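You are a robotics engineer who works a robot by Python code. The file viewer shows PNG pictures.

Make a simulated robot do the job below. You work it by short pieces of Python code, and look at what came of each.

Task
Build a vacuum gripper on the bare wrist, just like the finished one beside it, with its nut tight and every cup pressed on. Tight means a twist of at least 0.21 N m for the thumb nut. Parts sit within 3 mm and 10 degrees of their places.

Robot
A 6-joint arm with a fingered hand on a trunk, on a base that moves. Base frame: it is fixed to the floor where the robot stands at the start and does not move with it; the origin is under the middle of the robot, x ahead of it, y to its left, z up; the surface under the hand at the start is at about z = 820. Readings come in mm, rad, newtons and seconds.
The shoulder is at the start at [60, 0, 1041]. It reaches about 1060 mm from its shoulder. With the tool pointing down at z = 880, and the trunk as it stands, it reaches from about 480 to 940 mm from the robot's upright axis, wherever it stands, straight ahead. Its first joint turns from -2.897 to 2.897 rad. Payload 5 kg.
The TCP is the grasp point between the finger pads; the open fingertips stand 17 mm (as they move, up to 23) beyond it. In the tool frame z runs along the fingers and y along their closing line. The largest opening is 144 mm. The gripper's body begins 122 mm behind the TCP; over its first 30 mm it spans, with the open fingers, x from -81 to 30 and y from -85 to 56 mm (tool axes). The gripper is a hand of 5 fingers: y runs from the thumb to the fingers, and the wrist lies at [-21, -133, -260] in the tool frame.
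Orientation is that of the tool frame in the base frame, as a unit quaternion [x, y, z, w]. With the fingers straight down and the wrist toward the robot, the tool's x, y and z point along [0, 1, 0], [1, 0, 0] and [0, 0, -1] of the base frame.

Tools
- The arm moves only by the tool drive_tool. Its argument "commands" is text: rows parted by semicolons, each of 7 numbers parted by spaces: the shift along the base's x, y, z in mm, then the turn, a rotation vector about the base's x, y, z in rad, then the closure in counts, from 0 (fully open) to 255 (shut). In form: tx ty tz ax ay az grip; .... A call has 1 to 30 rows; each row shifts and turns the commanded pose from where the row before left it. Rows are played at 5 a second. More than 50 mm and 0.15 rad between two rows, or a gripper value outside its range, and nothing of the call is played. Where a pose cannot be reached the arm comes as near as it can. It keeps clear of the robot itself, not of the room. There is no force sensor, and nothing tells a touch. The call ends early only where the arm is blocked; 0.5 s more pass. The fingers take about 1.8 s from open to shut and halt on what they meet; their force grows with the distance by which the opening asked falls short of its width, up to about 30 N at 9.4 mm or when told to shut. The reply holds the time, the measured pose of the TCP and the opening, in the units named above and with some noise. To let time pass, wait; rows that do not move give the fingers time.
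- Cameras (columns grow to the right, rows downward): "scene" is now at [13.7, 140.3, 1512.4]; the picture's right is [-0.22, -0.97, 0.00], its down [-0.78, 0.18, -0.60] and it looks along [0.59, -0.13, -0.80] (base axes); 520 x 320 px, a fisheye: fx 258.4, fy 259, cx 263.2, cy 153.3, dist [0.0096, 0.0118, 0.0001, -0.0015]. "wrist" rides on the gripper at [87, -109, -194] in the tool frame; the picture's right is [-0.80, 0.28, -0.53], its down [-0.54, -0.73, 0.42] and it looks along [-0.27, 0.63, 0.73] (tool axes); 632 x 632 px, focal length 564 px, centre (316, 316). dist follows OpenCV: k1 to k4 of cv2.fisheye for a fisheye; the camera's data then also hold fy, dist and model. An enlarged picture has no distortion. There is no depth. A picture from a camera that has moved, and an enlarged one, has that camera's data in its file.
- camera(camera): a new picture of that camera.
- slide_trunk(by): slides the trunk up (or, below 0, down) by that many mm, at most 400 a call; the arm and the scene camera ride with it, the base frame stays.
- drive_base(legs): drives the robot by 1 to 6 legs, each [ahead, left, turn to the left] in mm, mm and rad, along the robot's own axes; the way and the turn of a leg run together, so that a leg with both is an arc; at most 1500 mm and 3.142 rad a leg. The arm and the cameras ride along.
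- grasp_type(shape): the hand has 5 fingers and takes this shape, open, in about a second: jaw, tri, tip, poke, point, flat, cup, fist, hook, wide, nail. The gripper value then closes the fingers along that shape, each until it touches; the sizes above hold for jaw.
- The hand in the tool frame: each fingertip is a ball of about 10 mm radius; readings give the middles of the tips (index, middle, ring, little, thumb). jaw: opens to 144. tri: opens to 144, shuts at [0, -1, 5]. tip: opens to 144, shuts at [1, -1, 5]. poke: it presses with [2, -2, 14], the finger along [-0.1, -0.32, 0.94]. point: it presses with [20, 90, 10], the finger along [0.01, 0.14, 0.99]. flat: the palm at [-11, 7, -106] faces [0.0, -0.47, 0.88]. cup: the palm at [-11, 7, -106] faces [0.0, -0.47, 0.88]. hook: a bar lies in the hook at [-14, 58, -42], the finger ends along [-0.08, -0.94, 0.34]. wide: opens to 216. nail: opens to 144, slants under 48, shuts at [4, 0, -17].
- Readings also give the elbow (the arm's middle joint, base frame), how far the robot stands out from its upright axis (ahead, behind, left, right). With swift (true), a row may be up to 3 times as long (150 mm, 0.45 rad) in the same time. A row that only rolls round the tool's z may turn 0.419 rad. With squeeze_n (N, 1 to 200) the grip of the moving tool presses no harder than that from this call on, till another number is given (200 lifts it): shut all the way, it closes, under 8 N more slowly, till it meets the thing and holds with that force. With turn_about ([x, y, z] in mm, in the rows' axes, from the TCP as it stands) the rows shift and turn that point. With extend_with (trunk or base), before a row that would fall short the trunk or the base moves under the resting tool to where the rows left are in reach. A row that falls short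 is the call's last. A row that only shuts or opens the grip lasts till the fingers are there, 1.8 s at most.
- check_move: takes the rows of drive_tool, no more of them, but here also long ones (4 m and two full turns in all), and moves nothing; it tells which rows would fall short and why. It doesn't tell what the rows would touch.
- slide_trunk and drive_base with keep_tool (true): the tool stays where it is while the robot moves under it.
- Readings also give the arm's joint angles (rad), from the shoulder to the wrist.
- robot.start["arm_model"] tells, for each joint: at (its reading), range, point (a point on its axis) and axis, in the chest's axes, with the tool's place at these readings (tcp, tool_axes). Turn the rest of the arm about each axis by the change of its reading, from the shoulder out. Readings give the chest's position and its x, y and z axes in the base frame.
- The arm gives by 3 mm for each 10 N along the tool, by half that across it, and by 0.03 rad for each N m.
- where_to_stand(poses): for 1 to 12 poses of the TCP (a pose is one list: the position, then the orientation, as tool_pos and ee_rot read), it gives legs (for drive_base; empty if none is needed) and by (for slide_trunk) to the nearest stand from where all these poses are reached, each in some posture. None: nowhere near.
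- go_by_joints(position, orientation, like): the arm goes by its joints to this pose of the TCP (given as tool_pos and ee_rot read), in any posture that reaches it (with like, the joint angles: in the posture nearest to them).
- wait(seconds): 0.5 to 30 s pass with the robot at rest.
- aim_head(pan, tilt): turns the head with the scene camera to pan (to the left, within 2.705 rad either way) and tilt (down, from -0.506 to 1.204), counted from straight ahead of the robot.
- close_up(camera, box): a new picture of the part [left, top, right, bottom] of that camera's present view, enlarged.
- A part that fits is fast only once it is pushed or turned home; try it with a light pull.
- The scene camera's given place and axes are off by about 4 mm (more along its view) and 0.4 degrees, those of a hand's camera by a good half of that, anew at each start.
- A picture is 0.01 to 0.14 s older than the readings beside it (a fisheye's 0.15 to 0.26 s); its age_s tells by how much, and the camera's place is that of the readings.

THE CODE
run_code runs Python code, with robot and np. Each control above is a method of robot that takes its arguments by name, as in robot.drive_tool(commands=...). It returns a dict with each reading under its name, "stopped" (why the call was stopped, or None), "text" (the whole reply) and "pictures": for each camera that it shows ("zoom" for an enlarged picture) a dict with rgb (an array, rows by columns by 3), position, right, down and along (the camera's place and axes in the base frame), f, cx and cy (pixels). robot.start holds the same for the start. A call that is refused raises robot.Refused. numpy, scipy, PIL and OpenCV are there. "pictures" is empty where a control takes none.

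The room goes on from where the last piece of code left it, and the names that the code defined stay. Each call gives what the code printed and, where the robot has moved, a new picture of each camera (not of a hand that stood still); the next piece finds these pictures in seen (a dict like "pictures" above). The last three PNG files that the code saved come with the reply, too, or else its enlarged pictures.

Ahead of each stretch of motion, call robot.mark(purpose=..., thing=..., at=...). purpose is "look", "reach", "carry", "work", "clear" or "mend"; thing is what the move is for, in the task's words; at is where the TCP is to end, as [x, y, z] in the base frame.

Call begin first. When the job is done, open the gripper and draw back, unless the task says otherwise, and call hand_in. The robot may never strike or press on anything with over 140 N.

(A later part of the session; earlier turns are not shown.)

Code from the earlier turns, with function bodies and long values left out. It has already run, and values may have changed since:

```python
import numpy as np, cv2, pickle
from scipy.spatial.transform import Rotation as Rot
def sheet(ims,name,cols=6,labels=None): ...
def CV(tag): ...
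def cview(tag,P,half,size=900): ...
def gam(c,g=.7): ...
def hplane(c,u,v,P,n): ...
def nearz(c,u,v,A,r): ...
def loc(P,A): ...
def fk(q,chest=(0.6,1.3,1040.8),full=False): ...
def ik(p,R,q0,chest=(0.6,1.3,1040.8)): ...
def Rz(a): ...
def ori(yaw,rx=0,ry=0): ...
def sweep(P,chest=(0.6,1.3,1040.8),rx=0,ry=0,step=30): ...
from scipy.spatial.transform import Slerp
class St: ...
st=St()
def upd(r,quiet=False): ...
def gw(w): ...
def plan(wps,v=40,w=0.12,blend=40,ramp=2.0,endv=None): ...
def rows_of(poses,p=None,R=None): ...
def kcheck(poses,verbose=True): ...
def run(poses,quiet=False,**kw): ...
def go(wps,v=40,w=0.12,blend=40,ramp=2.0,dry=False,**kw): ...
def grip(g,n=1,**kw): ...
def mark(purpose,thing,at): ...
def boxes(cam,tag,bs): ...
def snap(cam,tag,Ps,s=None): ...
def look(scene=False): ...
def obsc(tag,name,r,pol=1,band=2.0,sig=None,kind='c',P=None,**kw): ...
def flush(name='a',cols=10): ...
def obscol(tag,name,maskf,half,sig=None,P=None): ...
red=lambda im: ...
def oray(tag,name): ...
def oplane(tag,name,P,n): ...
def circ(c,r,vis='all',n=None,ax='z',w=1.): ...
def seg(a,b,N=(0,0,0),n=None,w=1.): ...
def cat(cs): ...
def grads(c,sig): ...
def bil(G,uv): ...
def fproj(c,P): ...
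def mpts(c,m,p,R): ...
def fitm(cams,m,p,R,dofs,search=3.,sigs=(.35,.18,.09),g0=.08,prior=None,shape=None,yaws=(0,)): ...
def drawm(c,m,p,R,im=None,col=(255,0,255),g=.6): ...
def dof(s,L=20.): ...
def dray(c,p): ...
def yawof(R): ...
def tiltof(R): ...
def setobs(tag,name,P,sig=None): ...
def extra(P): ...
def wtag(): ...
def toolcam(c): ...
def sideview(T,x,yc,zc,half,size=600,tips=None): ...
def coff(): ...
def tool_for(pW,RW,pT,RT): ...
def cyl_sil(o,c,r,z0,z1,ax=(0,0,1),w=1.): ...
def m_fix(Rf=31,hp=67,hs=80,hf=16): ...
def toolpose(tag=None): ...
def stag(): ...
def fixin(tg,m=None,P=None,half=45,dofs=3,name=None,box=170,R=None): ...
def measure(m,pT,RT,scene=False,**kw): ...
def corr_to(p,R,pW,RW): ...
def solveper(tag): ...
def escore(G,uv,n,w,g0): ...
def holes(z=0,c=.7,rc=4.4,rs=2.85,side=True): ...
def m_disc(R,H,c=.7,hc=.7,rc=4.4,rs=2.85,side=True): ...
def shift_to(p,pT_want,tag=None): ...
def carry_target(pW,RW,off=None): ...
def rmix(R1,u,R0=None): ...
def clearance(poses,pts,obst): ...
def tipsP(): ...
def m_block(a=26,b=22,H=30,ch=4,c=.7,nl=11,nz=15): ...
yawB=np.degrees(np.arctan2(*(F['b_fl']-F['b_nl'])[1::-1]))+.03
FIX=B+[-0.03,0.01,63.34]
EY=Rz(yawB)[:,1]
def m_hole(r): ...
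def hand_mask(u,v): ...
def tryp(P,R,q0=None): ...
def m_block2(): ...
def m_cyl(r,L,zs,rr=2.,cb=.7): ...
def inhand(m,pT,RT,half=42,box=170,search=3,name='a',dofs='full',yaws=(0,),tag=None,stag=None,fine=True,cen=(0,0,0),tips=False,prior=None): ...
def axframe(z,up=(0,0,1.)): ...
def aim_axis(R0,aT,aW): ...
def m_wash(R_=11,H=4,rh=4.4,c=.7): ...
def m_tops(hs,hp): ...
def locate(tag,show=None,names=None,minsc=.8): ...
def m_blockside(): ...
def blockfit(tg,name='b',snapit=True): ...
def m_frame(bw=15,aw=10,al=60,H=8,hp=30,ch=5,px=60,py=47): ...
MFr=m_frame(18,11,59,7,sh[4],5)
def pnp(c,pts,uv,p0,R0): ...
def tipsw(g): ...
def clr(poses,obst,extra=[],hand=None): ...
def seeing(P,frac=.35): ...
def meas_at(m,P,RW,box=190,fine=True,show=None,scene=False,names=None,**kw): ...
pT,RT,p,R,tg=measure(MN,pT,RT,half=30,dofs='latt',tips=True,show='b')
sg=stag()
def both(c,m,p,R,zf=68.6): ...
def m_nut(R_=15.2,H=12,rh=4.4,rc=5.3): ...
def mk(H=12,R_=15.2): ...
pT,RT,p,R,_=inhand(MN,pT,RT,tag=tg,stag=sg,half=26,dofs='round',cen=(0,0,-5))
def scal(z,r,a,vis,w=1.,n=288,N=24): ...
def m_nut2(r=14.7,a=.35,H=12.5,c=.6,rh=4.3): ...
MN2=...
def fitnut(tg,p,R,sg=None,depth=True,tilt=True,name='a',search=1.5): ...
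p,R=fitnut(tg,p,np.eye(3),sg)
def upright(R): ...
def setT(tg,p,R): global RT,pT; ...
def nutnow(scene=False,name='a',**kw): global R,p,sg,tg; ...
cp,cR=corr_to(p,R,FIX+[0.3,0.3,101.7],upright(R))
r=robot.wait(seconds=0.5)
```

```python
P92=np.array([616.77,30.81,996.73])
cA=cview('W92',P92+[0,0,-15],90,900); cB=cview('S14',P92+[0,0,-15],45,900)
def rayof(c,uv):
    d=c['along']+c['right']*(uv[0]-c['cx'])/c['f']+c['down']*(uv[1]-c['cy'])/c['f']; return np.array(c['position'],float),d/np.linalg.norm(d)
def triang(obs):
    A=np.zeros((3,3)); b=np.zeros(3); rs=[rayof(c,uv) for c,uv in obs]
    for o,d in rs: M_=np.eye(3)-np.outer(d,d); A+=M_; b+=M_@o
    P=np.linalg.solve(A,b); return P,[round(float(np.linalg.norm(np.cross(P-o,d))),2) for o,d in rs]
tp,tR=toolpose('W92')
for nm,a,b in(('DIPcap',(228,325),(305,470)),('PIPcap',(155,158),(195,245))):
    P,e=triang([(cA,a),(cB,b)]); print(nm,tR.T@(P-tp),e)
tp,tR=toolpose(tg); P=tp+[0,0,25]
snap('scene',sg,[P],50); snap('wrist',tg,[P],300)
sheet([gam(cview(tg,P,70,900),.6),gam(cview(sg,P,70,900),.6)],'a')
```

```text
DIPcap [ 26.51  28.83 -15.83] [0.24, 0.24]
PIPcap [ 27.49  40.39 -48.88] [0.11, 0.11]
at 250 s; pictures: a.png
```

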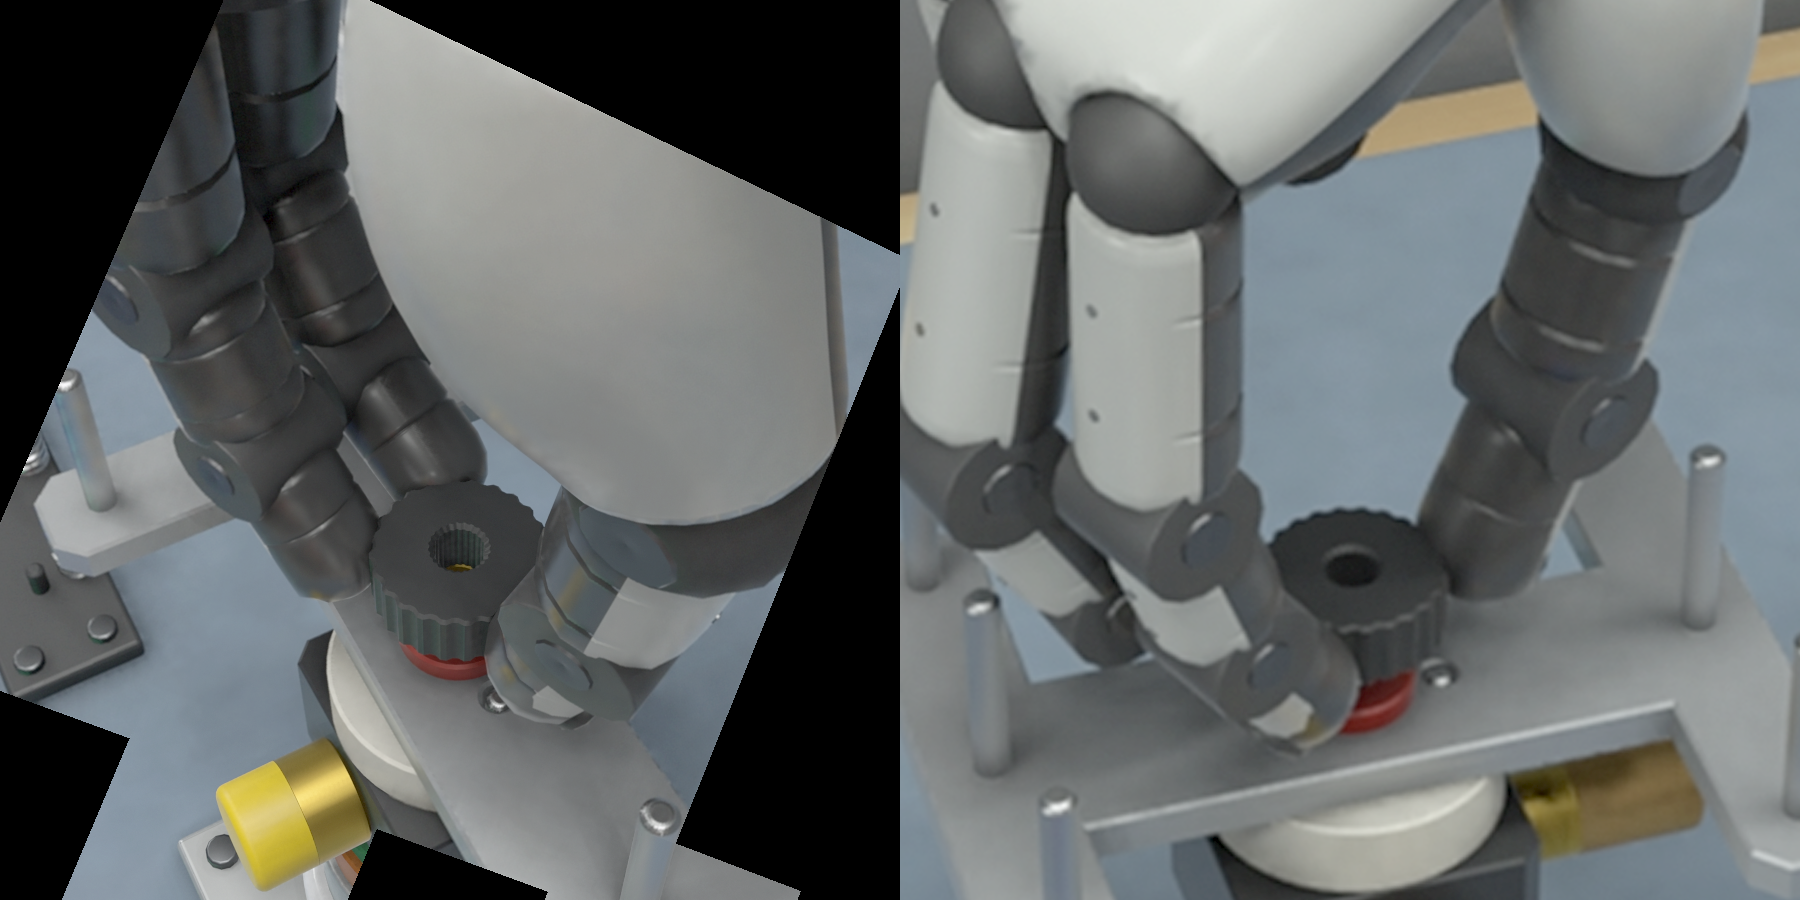

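```python
def offy(psi): return np.array([np.interp(psi,[-160,-83,0,110],v) for v in([1.5,1.7,0,-.7],[1.2,1.5,1.6,1.3],[-1.7,-1.9,-1.4,-1.1])])
def psiof(R): return np.degrees(np.arctan2(R[1,1],R[0,1]))
def prof(n,ramp=2.):
    tt=np.linspace(0,n,n*50+1); vel=np.minimum(1,np.minimum(tt,n-tt)/ramp); ss=np.concatenate([[0],np.cumsum((vel[1:]+vel[:-1])/2)]); return ss[50::50]/ss[-1]
def stroke(psi0,psi1,z0,z1,pTn,Rtilt,g,rate=8.45,ramp=1.6,gfun=None,zfun=None):
    """tool poses that keep the tool point pTn on the stud's axis while the yaw goes from psi0 to psi1"""
    n=int(np.ceil(abs(psi1-psi0)/rate+ramp)); out=[]
    for u in prof(n,ramp):
        ps=psi0+(psi1-psi0)*u; Rr=Rz(ps)@Rtilt; z=z0+(z1-z0)*u+(zfun(u) if zfun else 0)
        out.append((FIX+[0,0,z]-Rr@pTn+offy(ps),Rr,gfun(u) if gfun else g))
    return out
psi0=psiof(st.cR); Rtilt=Rz(-psi0)@st.cR; pTn=np.array([-.9,-1.5,.6]); print(psi0)
poses=stroke(psi0,0,94.8,94.5,pTn,Rtilt,255)
print(poses[0][0]-st.cp,len(poses)); kcheck(poses)
mark('work','thumb nut',FIX+[0,0,92])
r=run(poses,squeeze_n=10)
nutnow(False)
print(st.tips[[0,1,4]])
```

```text
109.97602288375857
[0.09 0.25 1.28] 15
rows 15 min joint margin 0.28 max dq 0.33 unreached 0 end q [-0.05  0.01  0.    2.02 -0.27  0.57 -0.02]
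t 253.0 stopped None | pos [614.5  30.4 986.9] err [-0.98 -1.4   2.78] rot err mrad [ 1.05 -8.54  2.56] | w 20.2 g 255
  tips [[11.7, 17.1, 6.9], [-11.8, 17.9, 4.6], [-0.4, -23.8, 3.7]] q [-0.04 -0.    0.    2.03 -0.26  0.56 -0.03] chest z 1041.4
W96 located by ['b_nl', 'b_nr'] per [-0.9   0.99  0.33 -0.9  -1.8  -0.02] chi2 9.5
W96 nut-FIX [-0.15  0.02 96.79] axis [-0.001, -0.006, 1.0] spin mod 15: 8.3 sc 1.03 in tool [-0.76 -1.01 -0.15] spin in tool 8.2
[[ 11.7  17.1   6.9]
 [-11.8  17.9   4.6]
 [ -0.4 -23.8   3.7]]
at 253 s; pictures: scene, wrist, a.png
```

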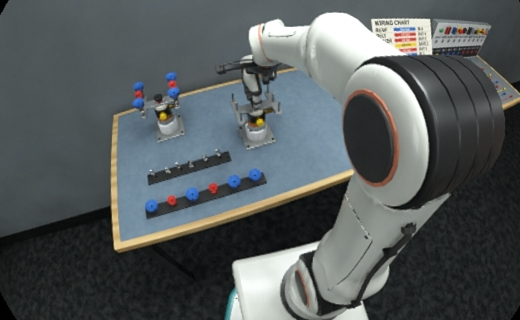

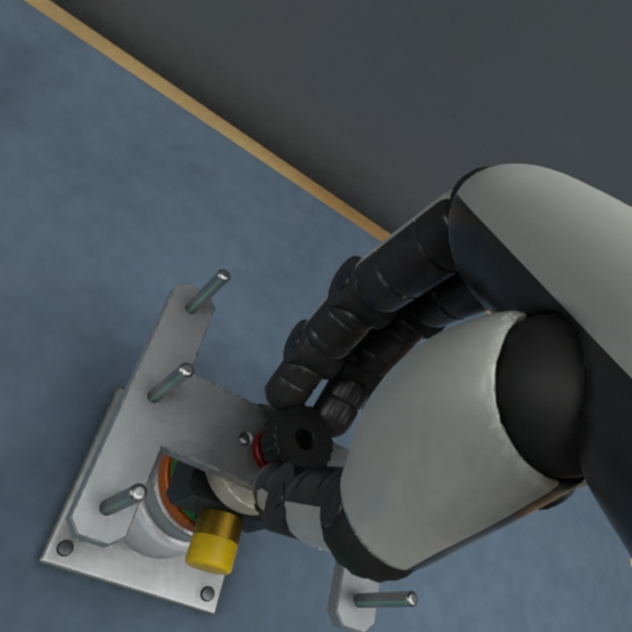

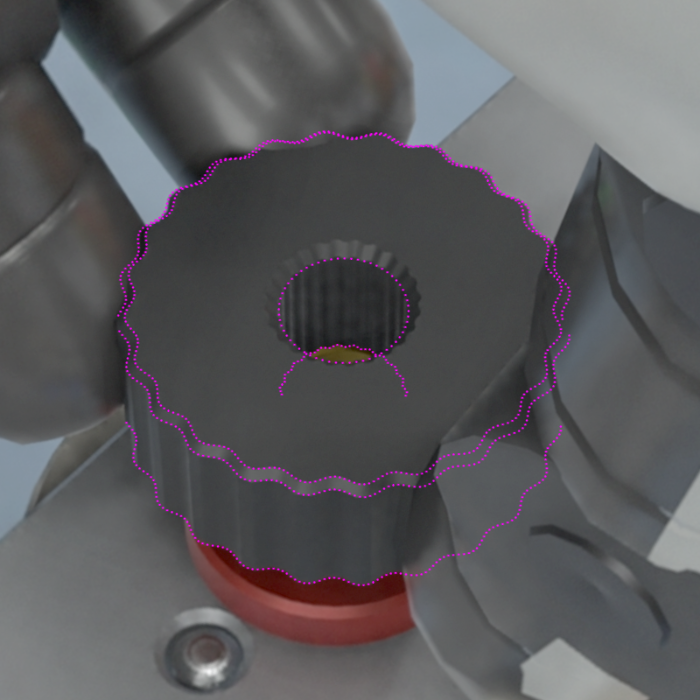

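```python
poses=stroke(0,-155,94.6,94.0,pTn,Rtilt,255)
assert kcheck(poses)
print(robot.check_move(commands='; '.join(rows_of(poses)[0]))['text'][:200])
r=run(poses)
nutnow(False)
print(st.tips[[0,1,4]])
```

```text
rows 20 min joint margin 0.21 max dq 0.28 unreached 0 end q [-0.14  0.72  0.    1.04 -1.27  2.65  1.7 ]
every row is in reach
fingertips at the last pose, as now bent (base frame): [[602.0, 8.0, 978.0], [591.0, 29.0, 980.0], [603.0, 57.0, 1079.0], [597.0, 73.0, 1087.0], [634.0, 37.0, 981.0]]
t 257.2 stopped None | pos [612.3  26.9 985.2] err [-2.2  -2.12  1.89] rot err mrad [-4.05  2.98  2.49] | w 20.2 g 255
  tips [[11.7, 17.1, 6.9], [-11.8, 17.9, 4.6], [-0.1, -24.8, 3.7]] q [-0.14  0.7   0.    1.05 -1.27  2.65  1.7 ] chest z 1041.3
W97 located by ['b_fl', 'b_fr'] per [-0.66  0.47 -0.52 -0.57 -1.58 -0.86] chi2 5.5
W97 nut-FIX [ 0.06  0.02 95.78] axis [0.0, 0.006, 1.0] spin mod 15: 2.3 sc 1.07 in tool [-0.42 -1.2  -0.04] spin in tool 7.1
[[ 11.7  17.1   6.9]
 [-11.8  17.9   4.6]
 [ -0.1 -24.8   3.7]]
at 257 s; pictures: scene, wrist, a.png
```

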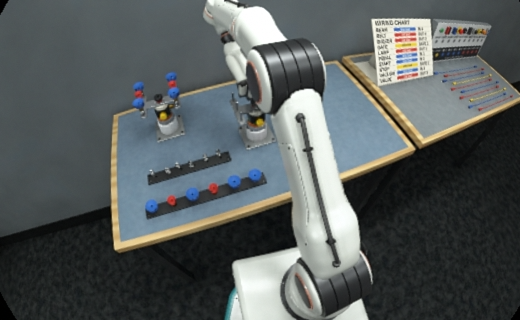

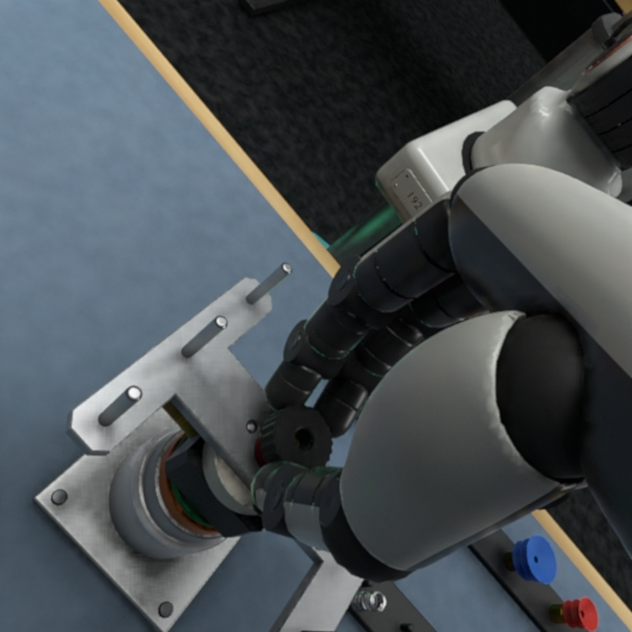

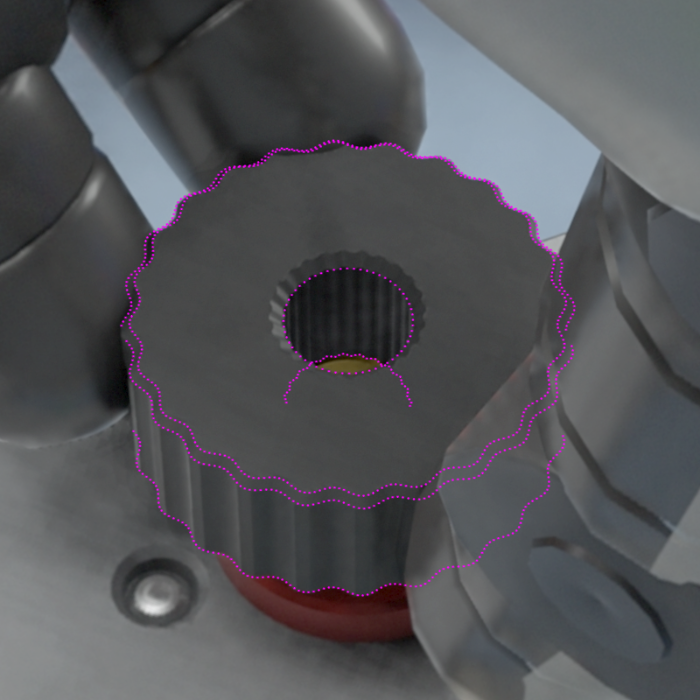

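```python
tp,tR=toolpose('W95'); P=tp+[0,0,25]
P_,e=triang([(cview('W95',P,70,900),(558,662)),(cview('S17',P,70,900),(705,425))]); print('thumb IP cap',tR.T@(P_-tp),e)
MWn=cat([circ([0,0,0],10.33,'near',n=120,w=.5),circ([0,0,-.7],11.03,'near',n=120,w=.5),circ([0,0,-4.7],11.03,'near',n=120)])
def nutheight(tg,p,R,name=None):
    PW0=FIX+[0,0,73.7]; c=cview(tg,PW0+[0,0,8],24,800)
    pw,_,_,sc=fitm([c],MWn,PW0,np.eye(3),[list(c['right'])+[0,0,0],list(c['down'])+[0,0,0]],search=2,sigs=(.25,.12))
    o=c['position']; d=p-(pw-PW0)-o
    A=np.stack([d,-np.array([0,0,1.])],1); s,z=np.linalg.lstsq(A,FIX-o,rcond=None)[0]
    print(tg,'washer shift',pw-PW0,'sc %.2f'%sc,'nut top over FIX: %.2f'%z)
    if name: im=drawm(c,MWn,pw,np.eye(3)); sheet([drawm(c,MN2,p,R,im)],name)
    return z
for t,z0 in(('W94',96),('W95',96.3),('W96',96.8),('W97',95.8)):
    best=fitnut(t,FIX+[0,0,z0],np.eye(3),None,depth=False,tilt=False,name=None); nutheight(t,*best,name='a')
```

```text
thumb IP cap [ 12.91 -38.65 -23.78] [0.07, 0.07]
W94 nut-FIX [ 0.24 -0.18 95.95] axis [0.0, 0.0, 1.0] spin mod 15: 13.2 sc 1.04 in tool [-0.75 -1.5   1.45] spin in tool 8.0
W94 washer shift [0.33 0.68 0.51] sc 0.95 nut top over FIX: 94.27
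W95 nut-FIX [-0.08 -0.06 96.24] axis [0.0, 0.0, 1.0] spin mod 15: 13.3 sc 1.02 in tool [-1.07 -1.19  0.53] spin in tool 8.1
W95 washer shift [0.03 0.93 0.59] sc 0.96 nut top over FIX: 94.33
W96 nut-FIX [-0.11  0.   96.74] axis [0.0, 0.0, 1.0] spin mod 15: 8.1 sc 1.02 in tool [-0.77 -0.97 -0.1 ] spin in tool 8.0
W96 washer shift [0.68 0.22 0.25] sc 1.08 nut top over FIX: 95.89
W97 nut-FIX [ 0.05  0.01 95.77] axis [0.0, 0.0, 1.0] spin mod 15: 2.1 sc 1.07 in tool [-0.41 -1.19 -0.02] spin in tool 6.9
W97 washer shift [-0.44  1.    0.48] sc 0.85 nut top over FIX: 94.24
at 257 s; pictures: a.png
```

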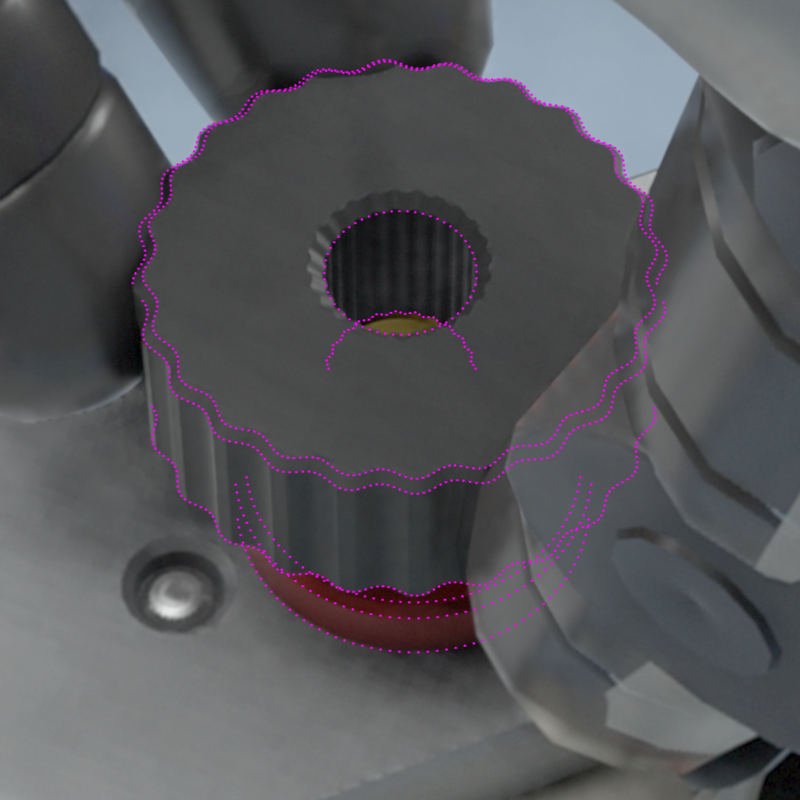

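```python
def ret_poses(psi1,ztool,g=187,lift=11,rate=15.):
    psi0=psiof(st.cR); p0=st.cp.copy(); pe=FIX+[0,0,ztool]+offy(psi1)-ori(psi1)@np.array([-.3,-.5,0]); pm=np.r_[FIX[:2]+offy(0)[:2]+[.3,0],p0[2]+lift]; out=[]
    Rt0=Rz(-psi0)@st.cR
    out.append(((p0+pm)/2,Rz(psi0+2)@Slerp([0,1],Rot.from_matrix([Rt0,ori(0)]))(.5).as_matrix(),g)); out.append((pm,ori(psi0+9),g))
    a,b=psi0+9,psi1-11; n=int(np.ceil((b-a)/rate))
    out+=[(pm,ori(a+(b-a)*(i+1)/n),g) for i in range(n)]
    out+=[(pm+(pe-pm)*.4,ori(psi1-3),g),(pm+(pe-pm)*.85,ori(psi1),g),(pe,ori(psi1),g)]
    return out
poses=ret_poses(112,94.6); kcheck(poses); print('\n'.join(rows_of(poses)[0]))
```

```text
rows 22 min joint margin 0.19 max dq 0.63 unreached 0 end q [ 0.13  0.56  0.    1.29 -0.12  2.01 -2.82]
-0.12 0.93 5.50 -0.02229 0.00098 0.03470 187
-0.11 0.93 5.50 -0.02232 -0.00076 0.12196 187
-0.00 0.00 0.00 0.00000 -0.00000 0.25358 187
-0.00 0.00 0.00 0.00000 -0.00000 0.25359 187
-0.00 0.00 0.00 0.00000 -0.00000 0.25358 187
-0.00 0.00 0.00 0.00000 -0.00000 0.25359 187
-0.00 0.00 0.00 0.00000 -0.00000 0.25358 187
-0.00 0.00 0.00 0.00000 -0.00000 0.25359 187
-0.00 0.00 0.00 0.00000 0.00000 0.25359 187
-0.00 0.00 0.00 0.00000 0.00000 0.25358 187
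-0.00 0.00 0.00 0.00000 0.00000 0.25359 187
-0.00 0.00 0.00 0.00000 0.00000 0.25358 187
-0.00 0.00 0.00 0.00000 0.00000 0.25359 187
-0.00 0.00 0.00 0.00000 0.00000 0.25359 187
-0.00 0.00 0.00 -0.00000 0.00000 0.25358 187
-0.00 0.00 0.00 -0.00000 0.00000 0.25359 187
-0.00 0.00 0.00 -0.00000 0.00000 0.25358 187
-0.00 0.00 0.00 -0.00000 0.00000 0.25359 187
-0.00 0.00 0.00 -0.00000 0.00000 0.25358 187
-0.59 0.02 -4.13 -0.00000 0.00000 0.13963 187
-0.66 0.02 -4.64 -0.00000 0.00000 0.05236 187
-0.22 0.01 -1.55 -0.00000 0.00000 0.00000 187
at 257 s; pictures: none, as the robot has not moved
```

```python
def yaws_between(a,b,k=1.,ramp=0):
    ps=np.linspace(a,b,400); rt=k*np.interp(ps,[-170,-60,-25,35,70,130],[17,17,9.5,9.5,14,16]); s=np.concatenate([[0],np.cumsum(np.abs(np.diff(ps))/rt[1:])])
    n=int(np.ceil(s[-1]+ramp)); u=prof(n,ramp) if ramp else np.arange(1,n+1)/n
    return np.interp(u*s[-1],s,ps)
def ret_poses(psi1,ztool,g=187,lift=11):
    psi0=psiof(st.cR); p0=st.cp.copy(); pe=FIX+[0,0,ztool]+offy(psi1-60)-ori(psi1)@np.array([-.3,-.5,0]); pm=np.r_[FIX[:2]+offy(0)[:2]+[.3,0],p0[2]+lift]; out=[]
    Rt0=Rz(-psi0)@st.cR
    out.append(((p0+pm)/2,Rz(psi0+2)@Slerp([0,1],Rot.from_matrix([Rt0,ori(0)]))(.5).as_matrix(),g)); out.append((pm,ori(psi0+9),g))
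    out+=[(pm,ori(a),g) for a in yaws_between(psi0+9,psi1-11)]
    out+=[(pm+(pe-pm)*.4,ori(psi1-3),g),(pm+(pe-pm)*.85,ori(psi1),g),(pe,ori(psi1),g)]
    return out
mark('work','thumb nut',FIX+[0,0,94])
r=grip(187,1); print(st.w)
if st.w<33: r=grip(187,2)
poses=ret_poses(112,94.2); assert kcheck(poses)
r=run(poses)
nutnow(False,tilt=False); nutheight(tg,p,R); print(st.tips[[0,1,4]])
```

```text
t 259.3 stopped None | pos [612.2  25.1 982.9] err [-2.3  -3.92 -0.41] rot err mrad [-1.31  3.53  5.26] | w 38.4 g 187
  tips [[12.4, 28.9, 6.5], [-11.8, 29.4, 4.6], [0.3, -30.0, 3.9]] q [-0.13  0.7   0.    1.06 -1.26  2.64  1.7 ] chest z 1041.2
38.4
rows 25 min joint margin 0.19 max dq 0.40 unreached 0 end q [ 0.13  0.57  0.    1.28 -0.11  2.01 -2.81]
t 264.8 stopped None | pos [612.4  28.8 986.5] err [-0.77 -2.29  3.07] rot err mrad [1.96 0.38 0.23] | w 38.0 g 187
  tips [[12.4, 28.9, 6.5], [-12.3, 28.8, 5.8], [0.3, -30.0, 3.9]] q [ 0.14  0.56  0.    1.29 -0.12  2.02 -2.83] chest z 1041.3
W98 located by ['b_nr', 'b_fr'] per [-0.4   0.35  0.39 -0.08 -0.57 -0.04] chi2 2.0
W98 nut-FIX [-0.04 -0.75 96.88] axis [0.044, -0.005, 0.999] spin mod 15: 2.6 sc 1.06 in tool [-0.75 -0.75 -1.68] spin in tool 10.7
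W98 washer shift [-0.38  0.92  0.52] sc 0.87 nut top over FIX: 94.26
[[ 12.4  28.9   6.5]
 [-12.3  28.8   5.8]
 [  0.3 -30.    3.9]]
at 265 s; pictures: scene, wrist, a.png
```

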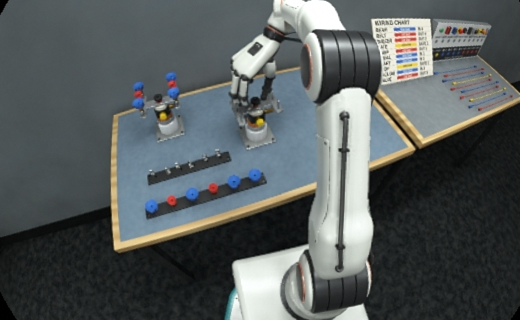

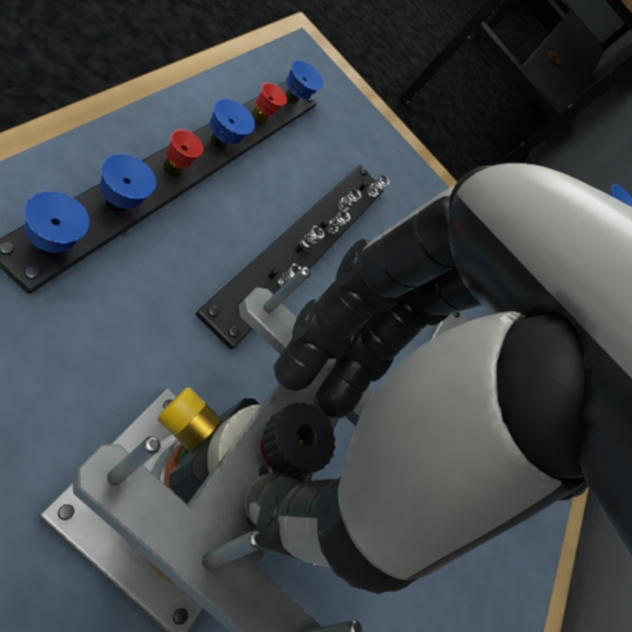

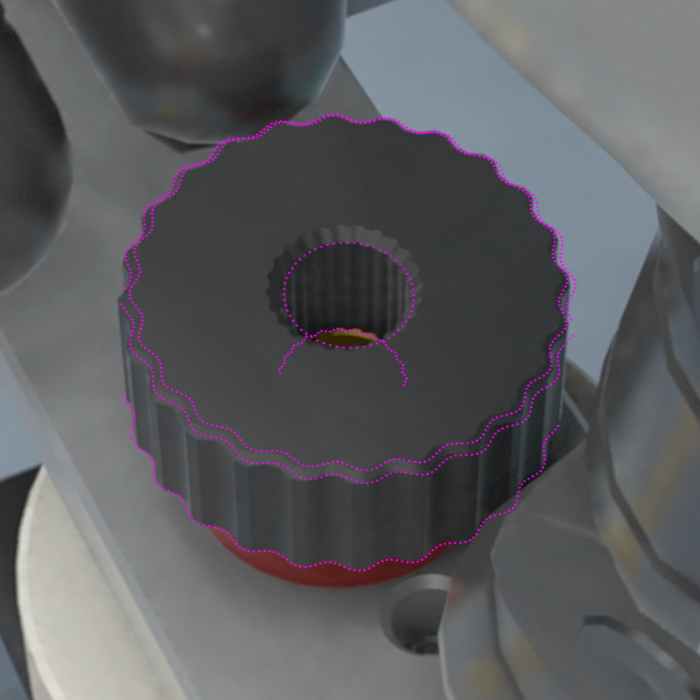

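```python
look(True); sg=stag(); snap('scene',sg,[FIX+[0,0,80]],70); snap('scene',sg,[FIX+[0,0,80]]); locate(sg)
cs=cview(sg,FIX+[0,0,80],90,1000)
snap('wrist',tg,[p],500); c=cview(tg,FIX+[0,0,75],90,1000)
sheet([drawm(cs,MFr,FIX+[0,0,68.6],Rz(yawB+90)),drawm(c,MFr,FIX+[0,0,68.6],Rz(yawB+90))],'a')
```

```text
S18 located by ['b_fl', 'b_nl', 'b_nr', 'scr_nl', 'scr_nr', 'scr_fr'] per [-0.01  0.02  0.02 -0.09 -0.01  0.15] chi2 1.0
at 265 s; pictures: a.png
```

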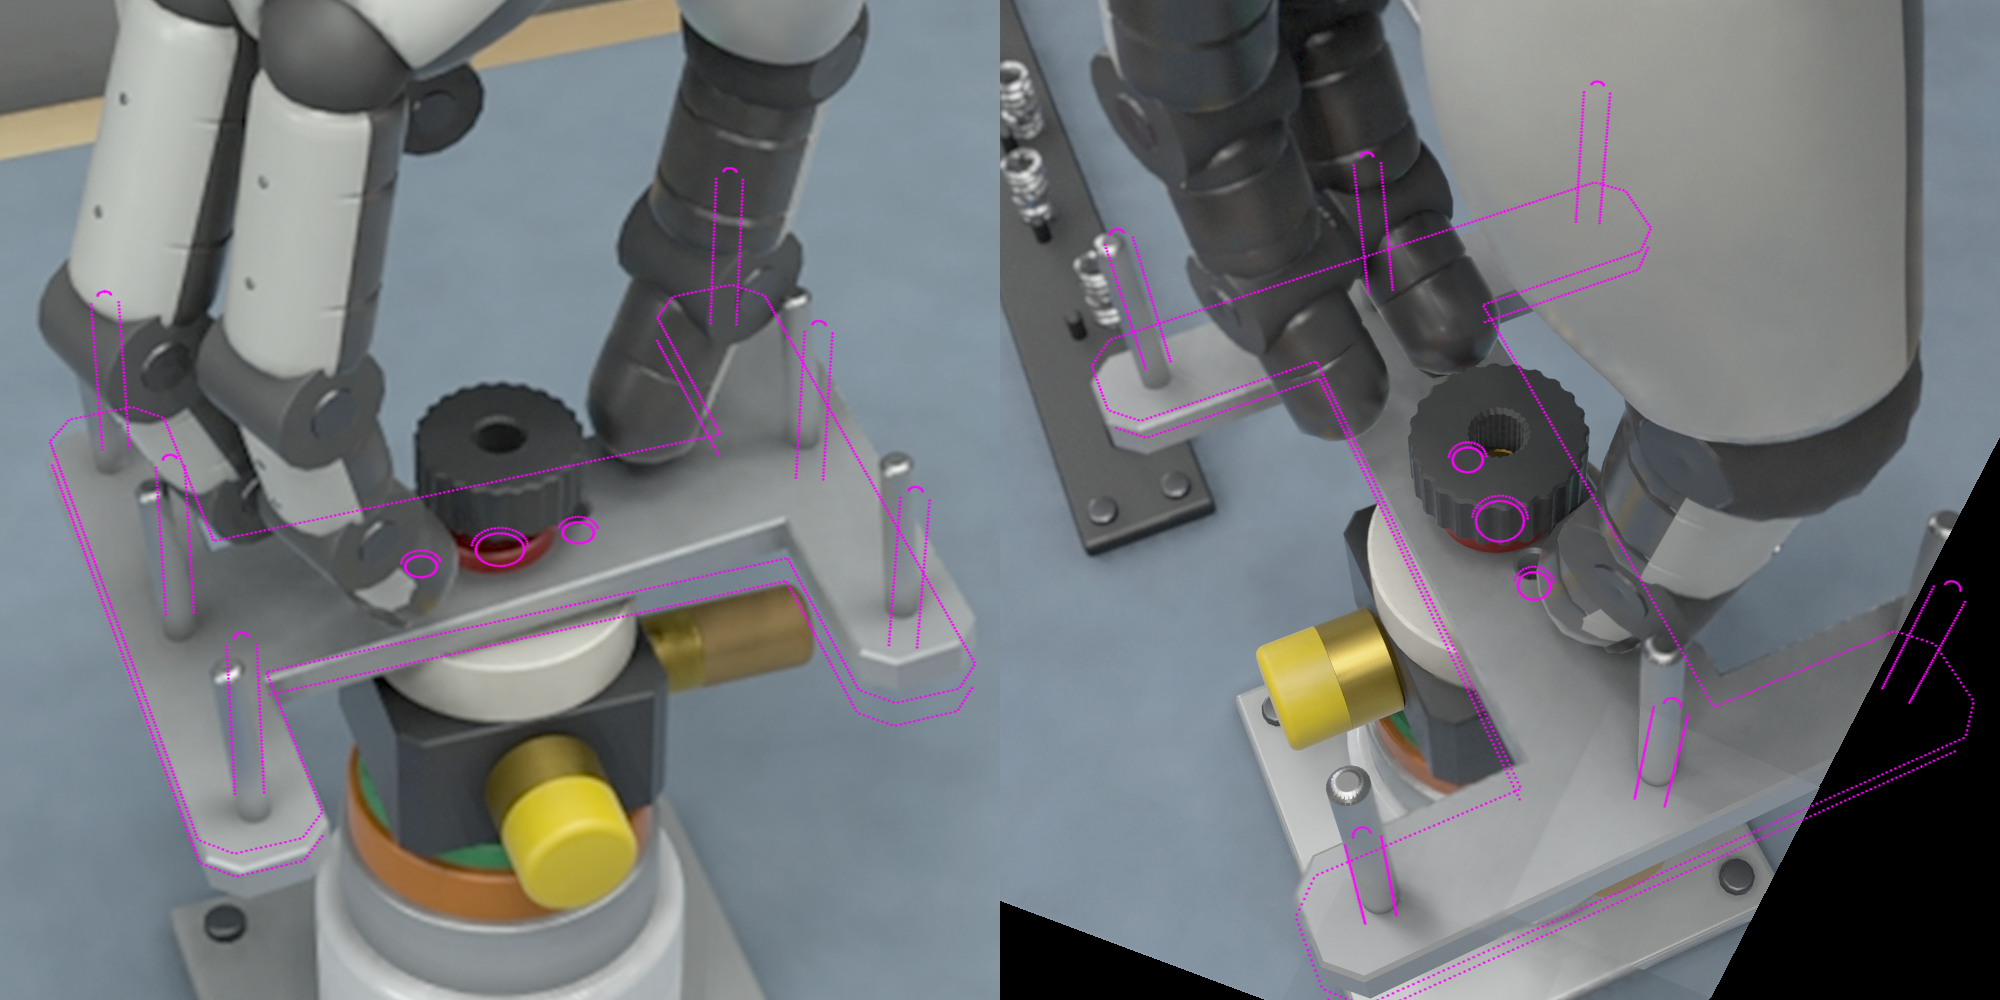

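```python
r=grip(255,1,squeeze_n=10)
r=robot.wait(seconds=0.5); upd(r,True)
pT=np.array([-.75,-.75,-1.]); RT=toolpose()[1].T@Rz(2.6)
nutnow(True,tilt=False,name=None); nutheight(tg,p,R); print(st.tips[[0,1,4]])
snap('scene',sg,[FIX+[0,0,80]],70); cs=cview(sg,FIX+[0,0,80],90,1000)
snap('wrist',tg,[p],500); c=cview(tg,FIX+[0,0,75],90,1000)
sheet([drawm(cs,MFr,FIX+[0,0,68.6],Rz(yawB+90)),drawm(c,MFr,FIX+[0,0,68.6],Rz(yawB+90))],'a')
```

```text
t 266.2 stopped None | pos [611.7  28.3 986.1] err [-1.47 -2.79  2.67] rot err mrad [-0.38  1.96  0.23] | w 22.0 g 255
  tips [[12.7, 17.9, 6.4], [-11.5, 19.4, 6.3], [-0.2, -24.9, 3.8]] q [ 0.14  0.56  0.    1.29 -0.12  2.02 -2.82] chest z 1041.2
W99 located by ['b_nr', 'b_fr'] per [ 0.1   0.54 -0.19 -0.78 -0.05 -0.7 ] chi2 1.7
S19 located by ['b_fl', 'b_nl', 'b_nr', 'scr_nl', 'scr_nr', 'scr_fr'] per [ 0.02  0.02 -0.02 -0.06 -0.02  0.14] chi2 2.6
W99 nut-FIX [-0.26 -0.11 95.49] axis [-0.001, 0.0, 1.0] spin mod 15: 2.0 sc 0.87 in tool [-0.84 -0.42 -1.13] spin in tool 10.0
W99 washer shift [-0.37  0.37  0.17] sc 0.85 nut top over FIX: 94.72
[[ 12.   17.1   5.3]
 [-12.2  19.4   5.4]
 [ -0.7 -23.5   4.3]]
at 267 s; pictures: scene, wrist, a.png
```

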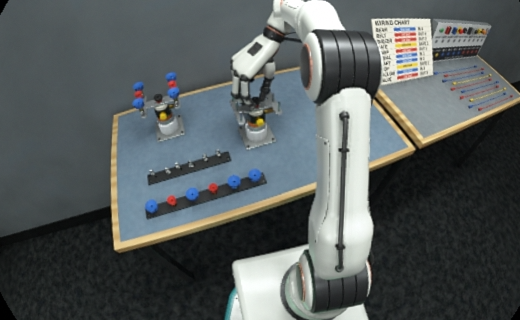

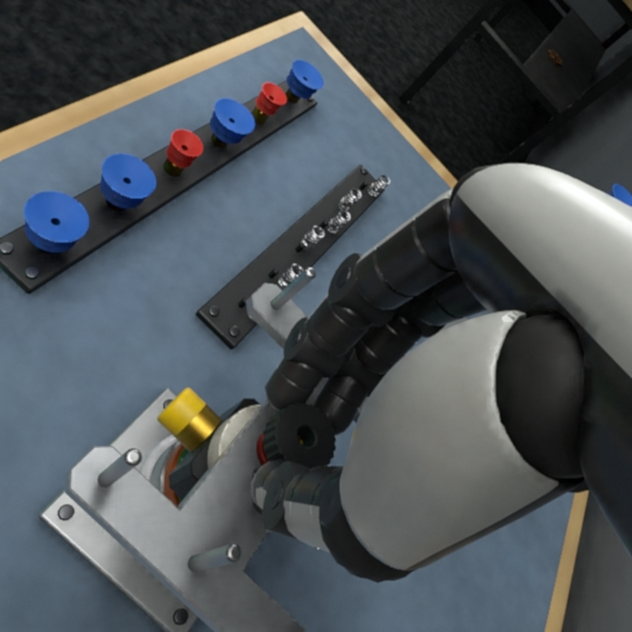

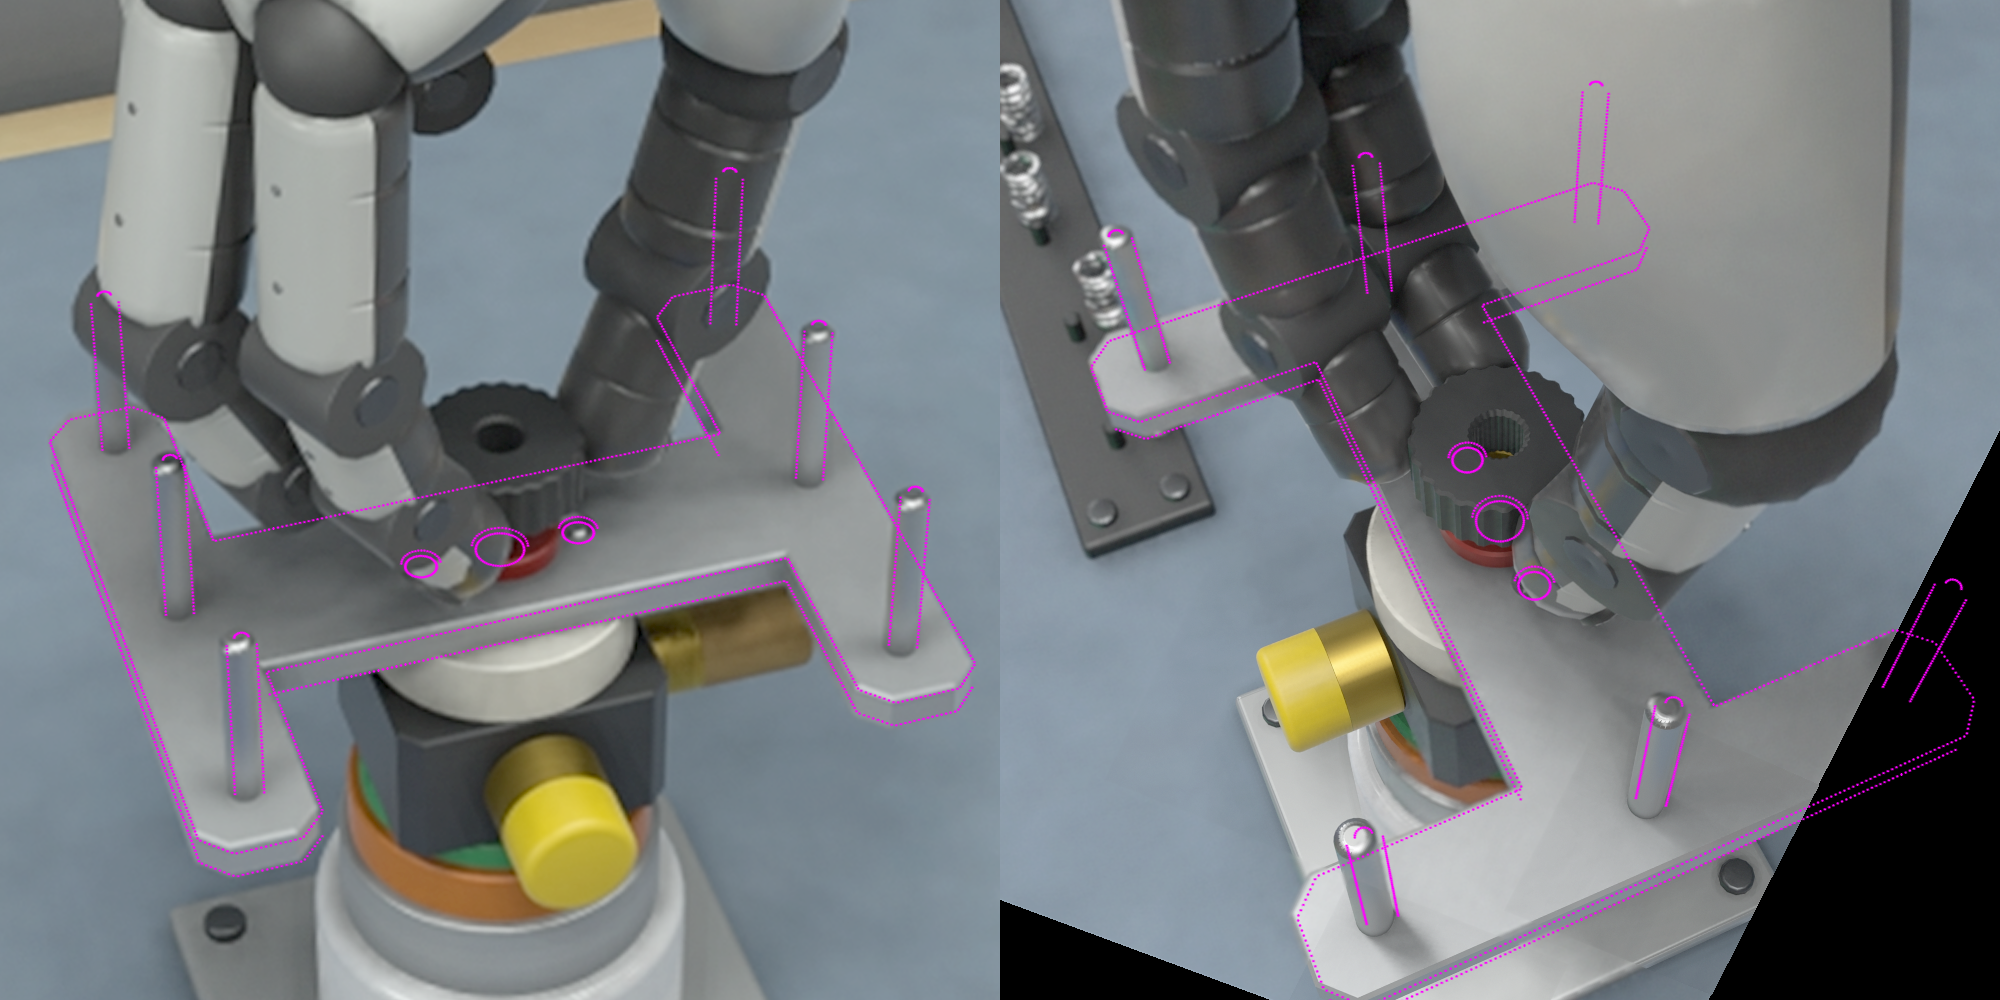

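```python
def onplane(c,uv,tg,x):
    tp,tR=toolpose(tg); o,d=rayof(c,uv); o=tR.T@(o-tp); d=tR.T@d; return o+d*(x-o[0])/d[0]
cs=cview('S19',FIX+[0,0,80],90,1000); cs18=cview('S18',FIX+[0,0,80],90,1000)
print('closed: idx DIP',onplane(cs,(432,520),'W99',26),'idx PIP',onplane(cs,(378,402),'W99',27))
for x in(0,3): print(x,'mid DIP',onplane(cs,(297,485),'W99',x),'mid PIP',onplane(cs,(202,362),'W99',x))
print('open: idx DIP',onplane(cs18,(381,540),'W98',26),'idx PIP',onplane(cs18,(333,410),'W98',27))
for x in(0,3): print(x,'mid DIP',onplane(cs18,(252,497),'W98',x),'mid PIP',onplane(cs18,(165,365),'W98',x))
sheet([gam(cview('S19',FIX+[0,0,105]+45*EY,45,800),.6),gam(cview('S18',FIX+[0,0,105]+45*EY,45,800),.6)],'a')
```

```text
closed: idx DIP [ 26.    30.37 -16.43] idx PIP [ 27.    40.99 -48.33]
0 mid DIP [  0.    41.75 -10.19] mid PIP [  0.    58.8  -45.64]
3 mid DIP [  3.    43.41 -13.24] mid PIP [  3.    60.36 -48.48]
open: idx DIP [ 26.    40.74 -15.82] idx PIP [ 27.    49.77 -49.53]
0 mid DIP [  0.    50.96 -10.75] mid PIP [  0.    65.98 -47.14]
3 mid DIP [  3.    52.56 -13.78] mid PIP [  3.    67.5  -49.96]
at 267 s; pictures: a.png
```

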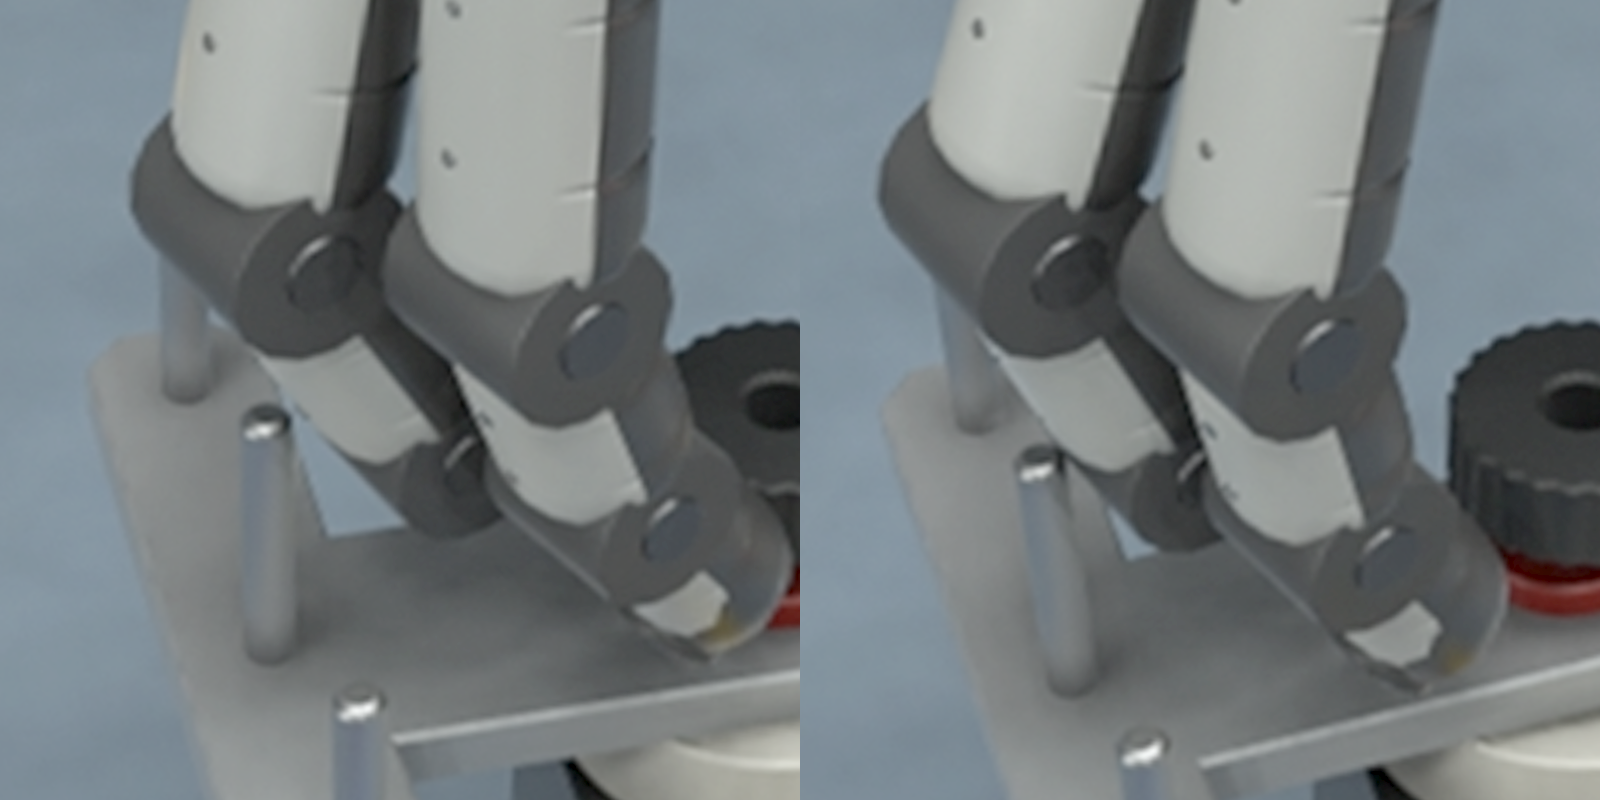

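```python
def yrange(P,rx,chest):
    out=[]
    q0=ik(P,ori(0,rx),[0,0,0,2.05,-.16,.53,-.1],chest)[0]
    for sgn in(-1,1):
        q=q0.copy(); last=0; mx=0
        for a in range(0,260,2):
            q2,ok,m=ik(P,ori(sgn*a,rx),q,chest)
            if not ok or m<.1: break
            mx=max(mx,np.abs(q2-q).max()/np.radians(2)); q=q2; last=sgn*a
        out+=[last,round(mx,1)]
    return out
for rx in(0,7,-7):
    print('rx',rx,'y axis',ori(0,rx)[:,1])
    for cz in(1041,1100,1160,1220): print('  ',cz,yrange(FIX+[0,0,93],rx,(0.6,1.3,cz)))
```

```text
rx 0 y axis [1. 0. 0.]
   1041 [-160, np.float64(2.7), 116, np.float64(2.7)]
   1100 [-216, np.float64(3.5), 116, np.float64(3.6)]
   1160 [-212, np.float64(6.0), 118, np.float64(6.2)]
   1220 [-210, np.float64(7.3), 216, np.float64(17.1)]
rx 7 y axis [ 0.99  0.   -0.12]
   1041 [-212, np.float64(1.9), 120, np.float64(1.9)]
   1100 [-208, np.float64(2.2), 122, np.float64(2.2)]
   1160 [-204, np.float64(2.8), 124, np.float64(2.8)]
   1220 [-200, np.float64(4.1), 124, np.float64(4.1)]
rx -7 y axis [0.99 0.   0.12]
   1041 [-138, np.float64(4.4), 110, np.float64(4.5)]
   1100 [-152, np.float64(8.3), 110, np.float64(8.9)]
   1160 [-82, np.float64(16.4), 226, np.float64(24.3)]
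   1220 [-86, np.float64(5.0), 222, np.float64(5.1)]
at 267 s; pictures: none, as the robot has not moved
```

```python
poses=[(st.cp,ori(a),255) for a in yaws_between(112,-156,k=.85,ramp=1.5)]
assert kcheck(poses)
r=run(poses)
nutnow(False,tilt=False); nutheight(tg,p,R); print(st.tips[[0,1,4]])
```

```text
rows 26 min joint margin 0.17 max dq 0.37 unreached 0 end q [-0.16  0.72  0.    1.03 -1.31  2.69  1.72]
t 272.5 stopped None | pos [611.2  27.5 985.1] err [-1.97 -3.59  1.67] rot err mrad [-2.18 -3.36 -0.25] | w 22.3 g 255
  tips [[12.0, 17.1, 5.3], [-12.9, 17.6, 5.3], [0.3, -25.0, 4.5]] q [-0.15  0.71  0.    1.05 -1.3   2.67  1.73] chest z 1041.3
W100 located by ['b_fl', 'b_fr'] per [ 0.1   0.9  -0.64 -1.83 -0.14 -0.61] chi2 5.8
W100 nut-FIX [ 0.15 -0.2  94.61] axis [-0.001, 0.001, 1.0] spin mod 15: 2.5 sc 1.09 in tool [ 0.37 -1.37 -0.77] spin in tool 8.7
W100 washer shift [-0.51 -0.1   0.31] sc 0.92 nut top over FIX: 93.37
[[ 12.   17.1   5.3]
 [-12.9  17.6   5.3]
 [  0.3 -25.    4.5]]
at 272 s; pictures: scene, wrist, a.png
```

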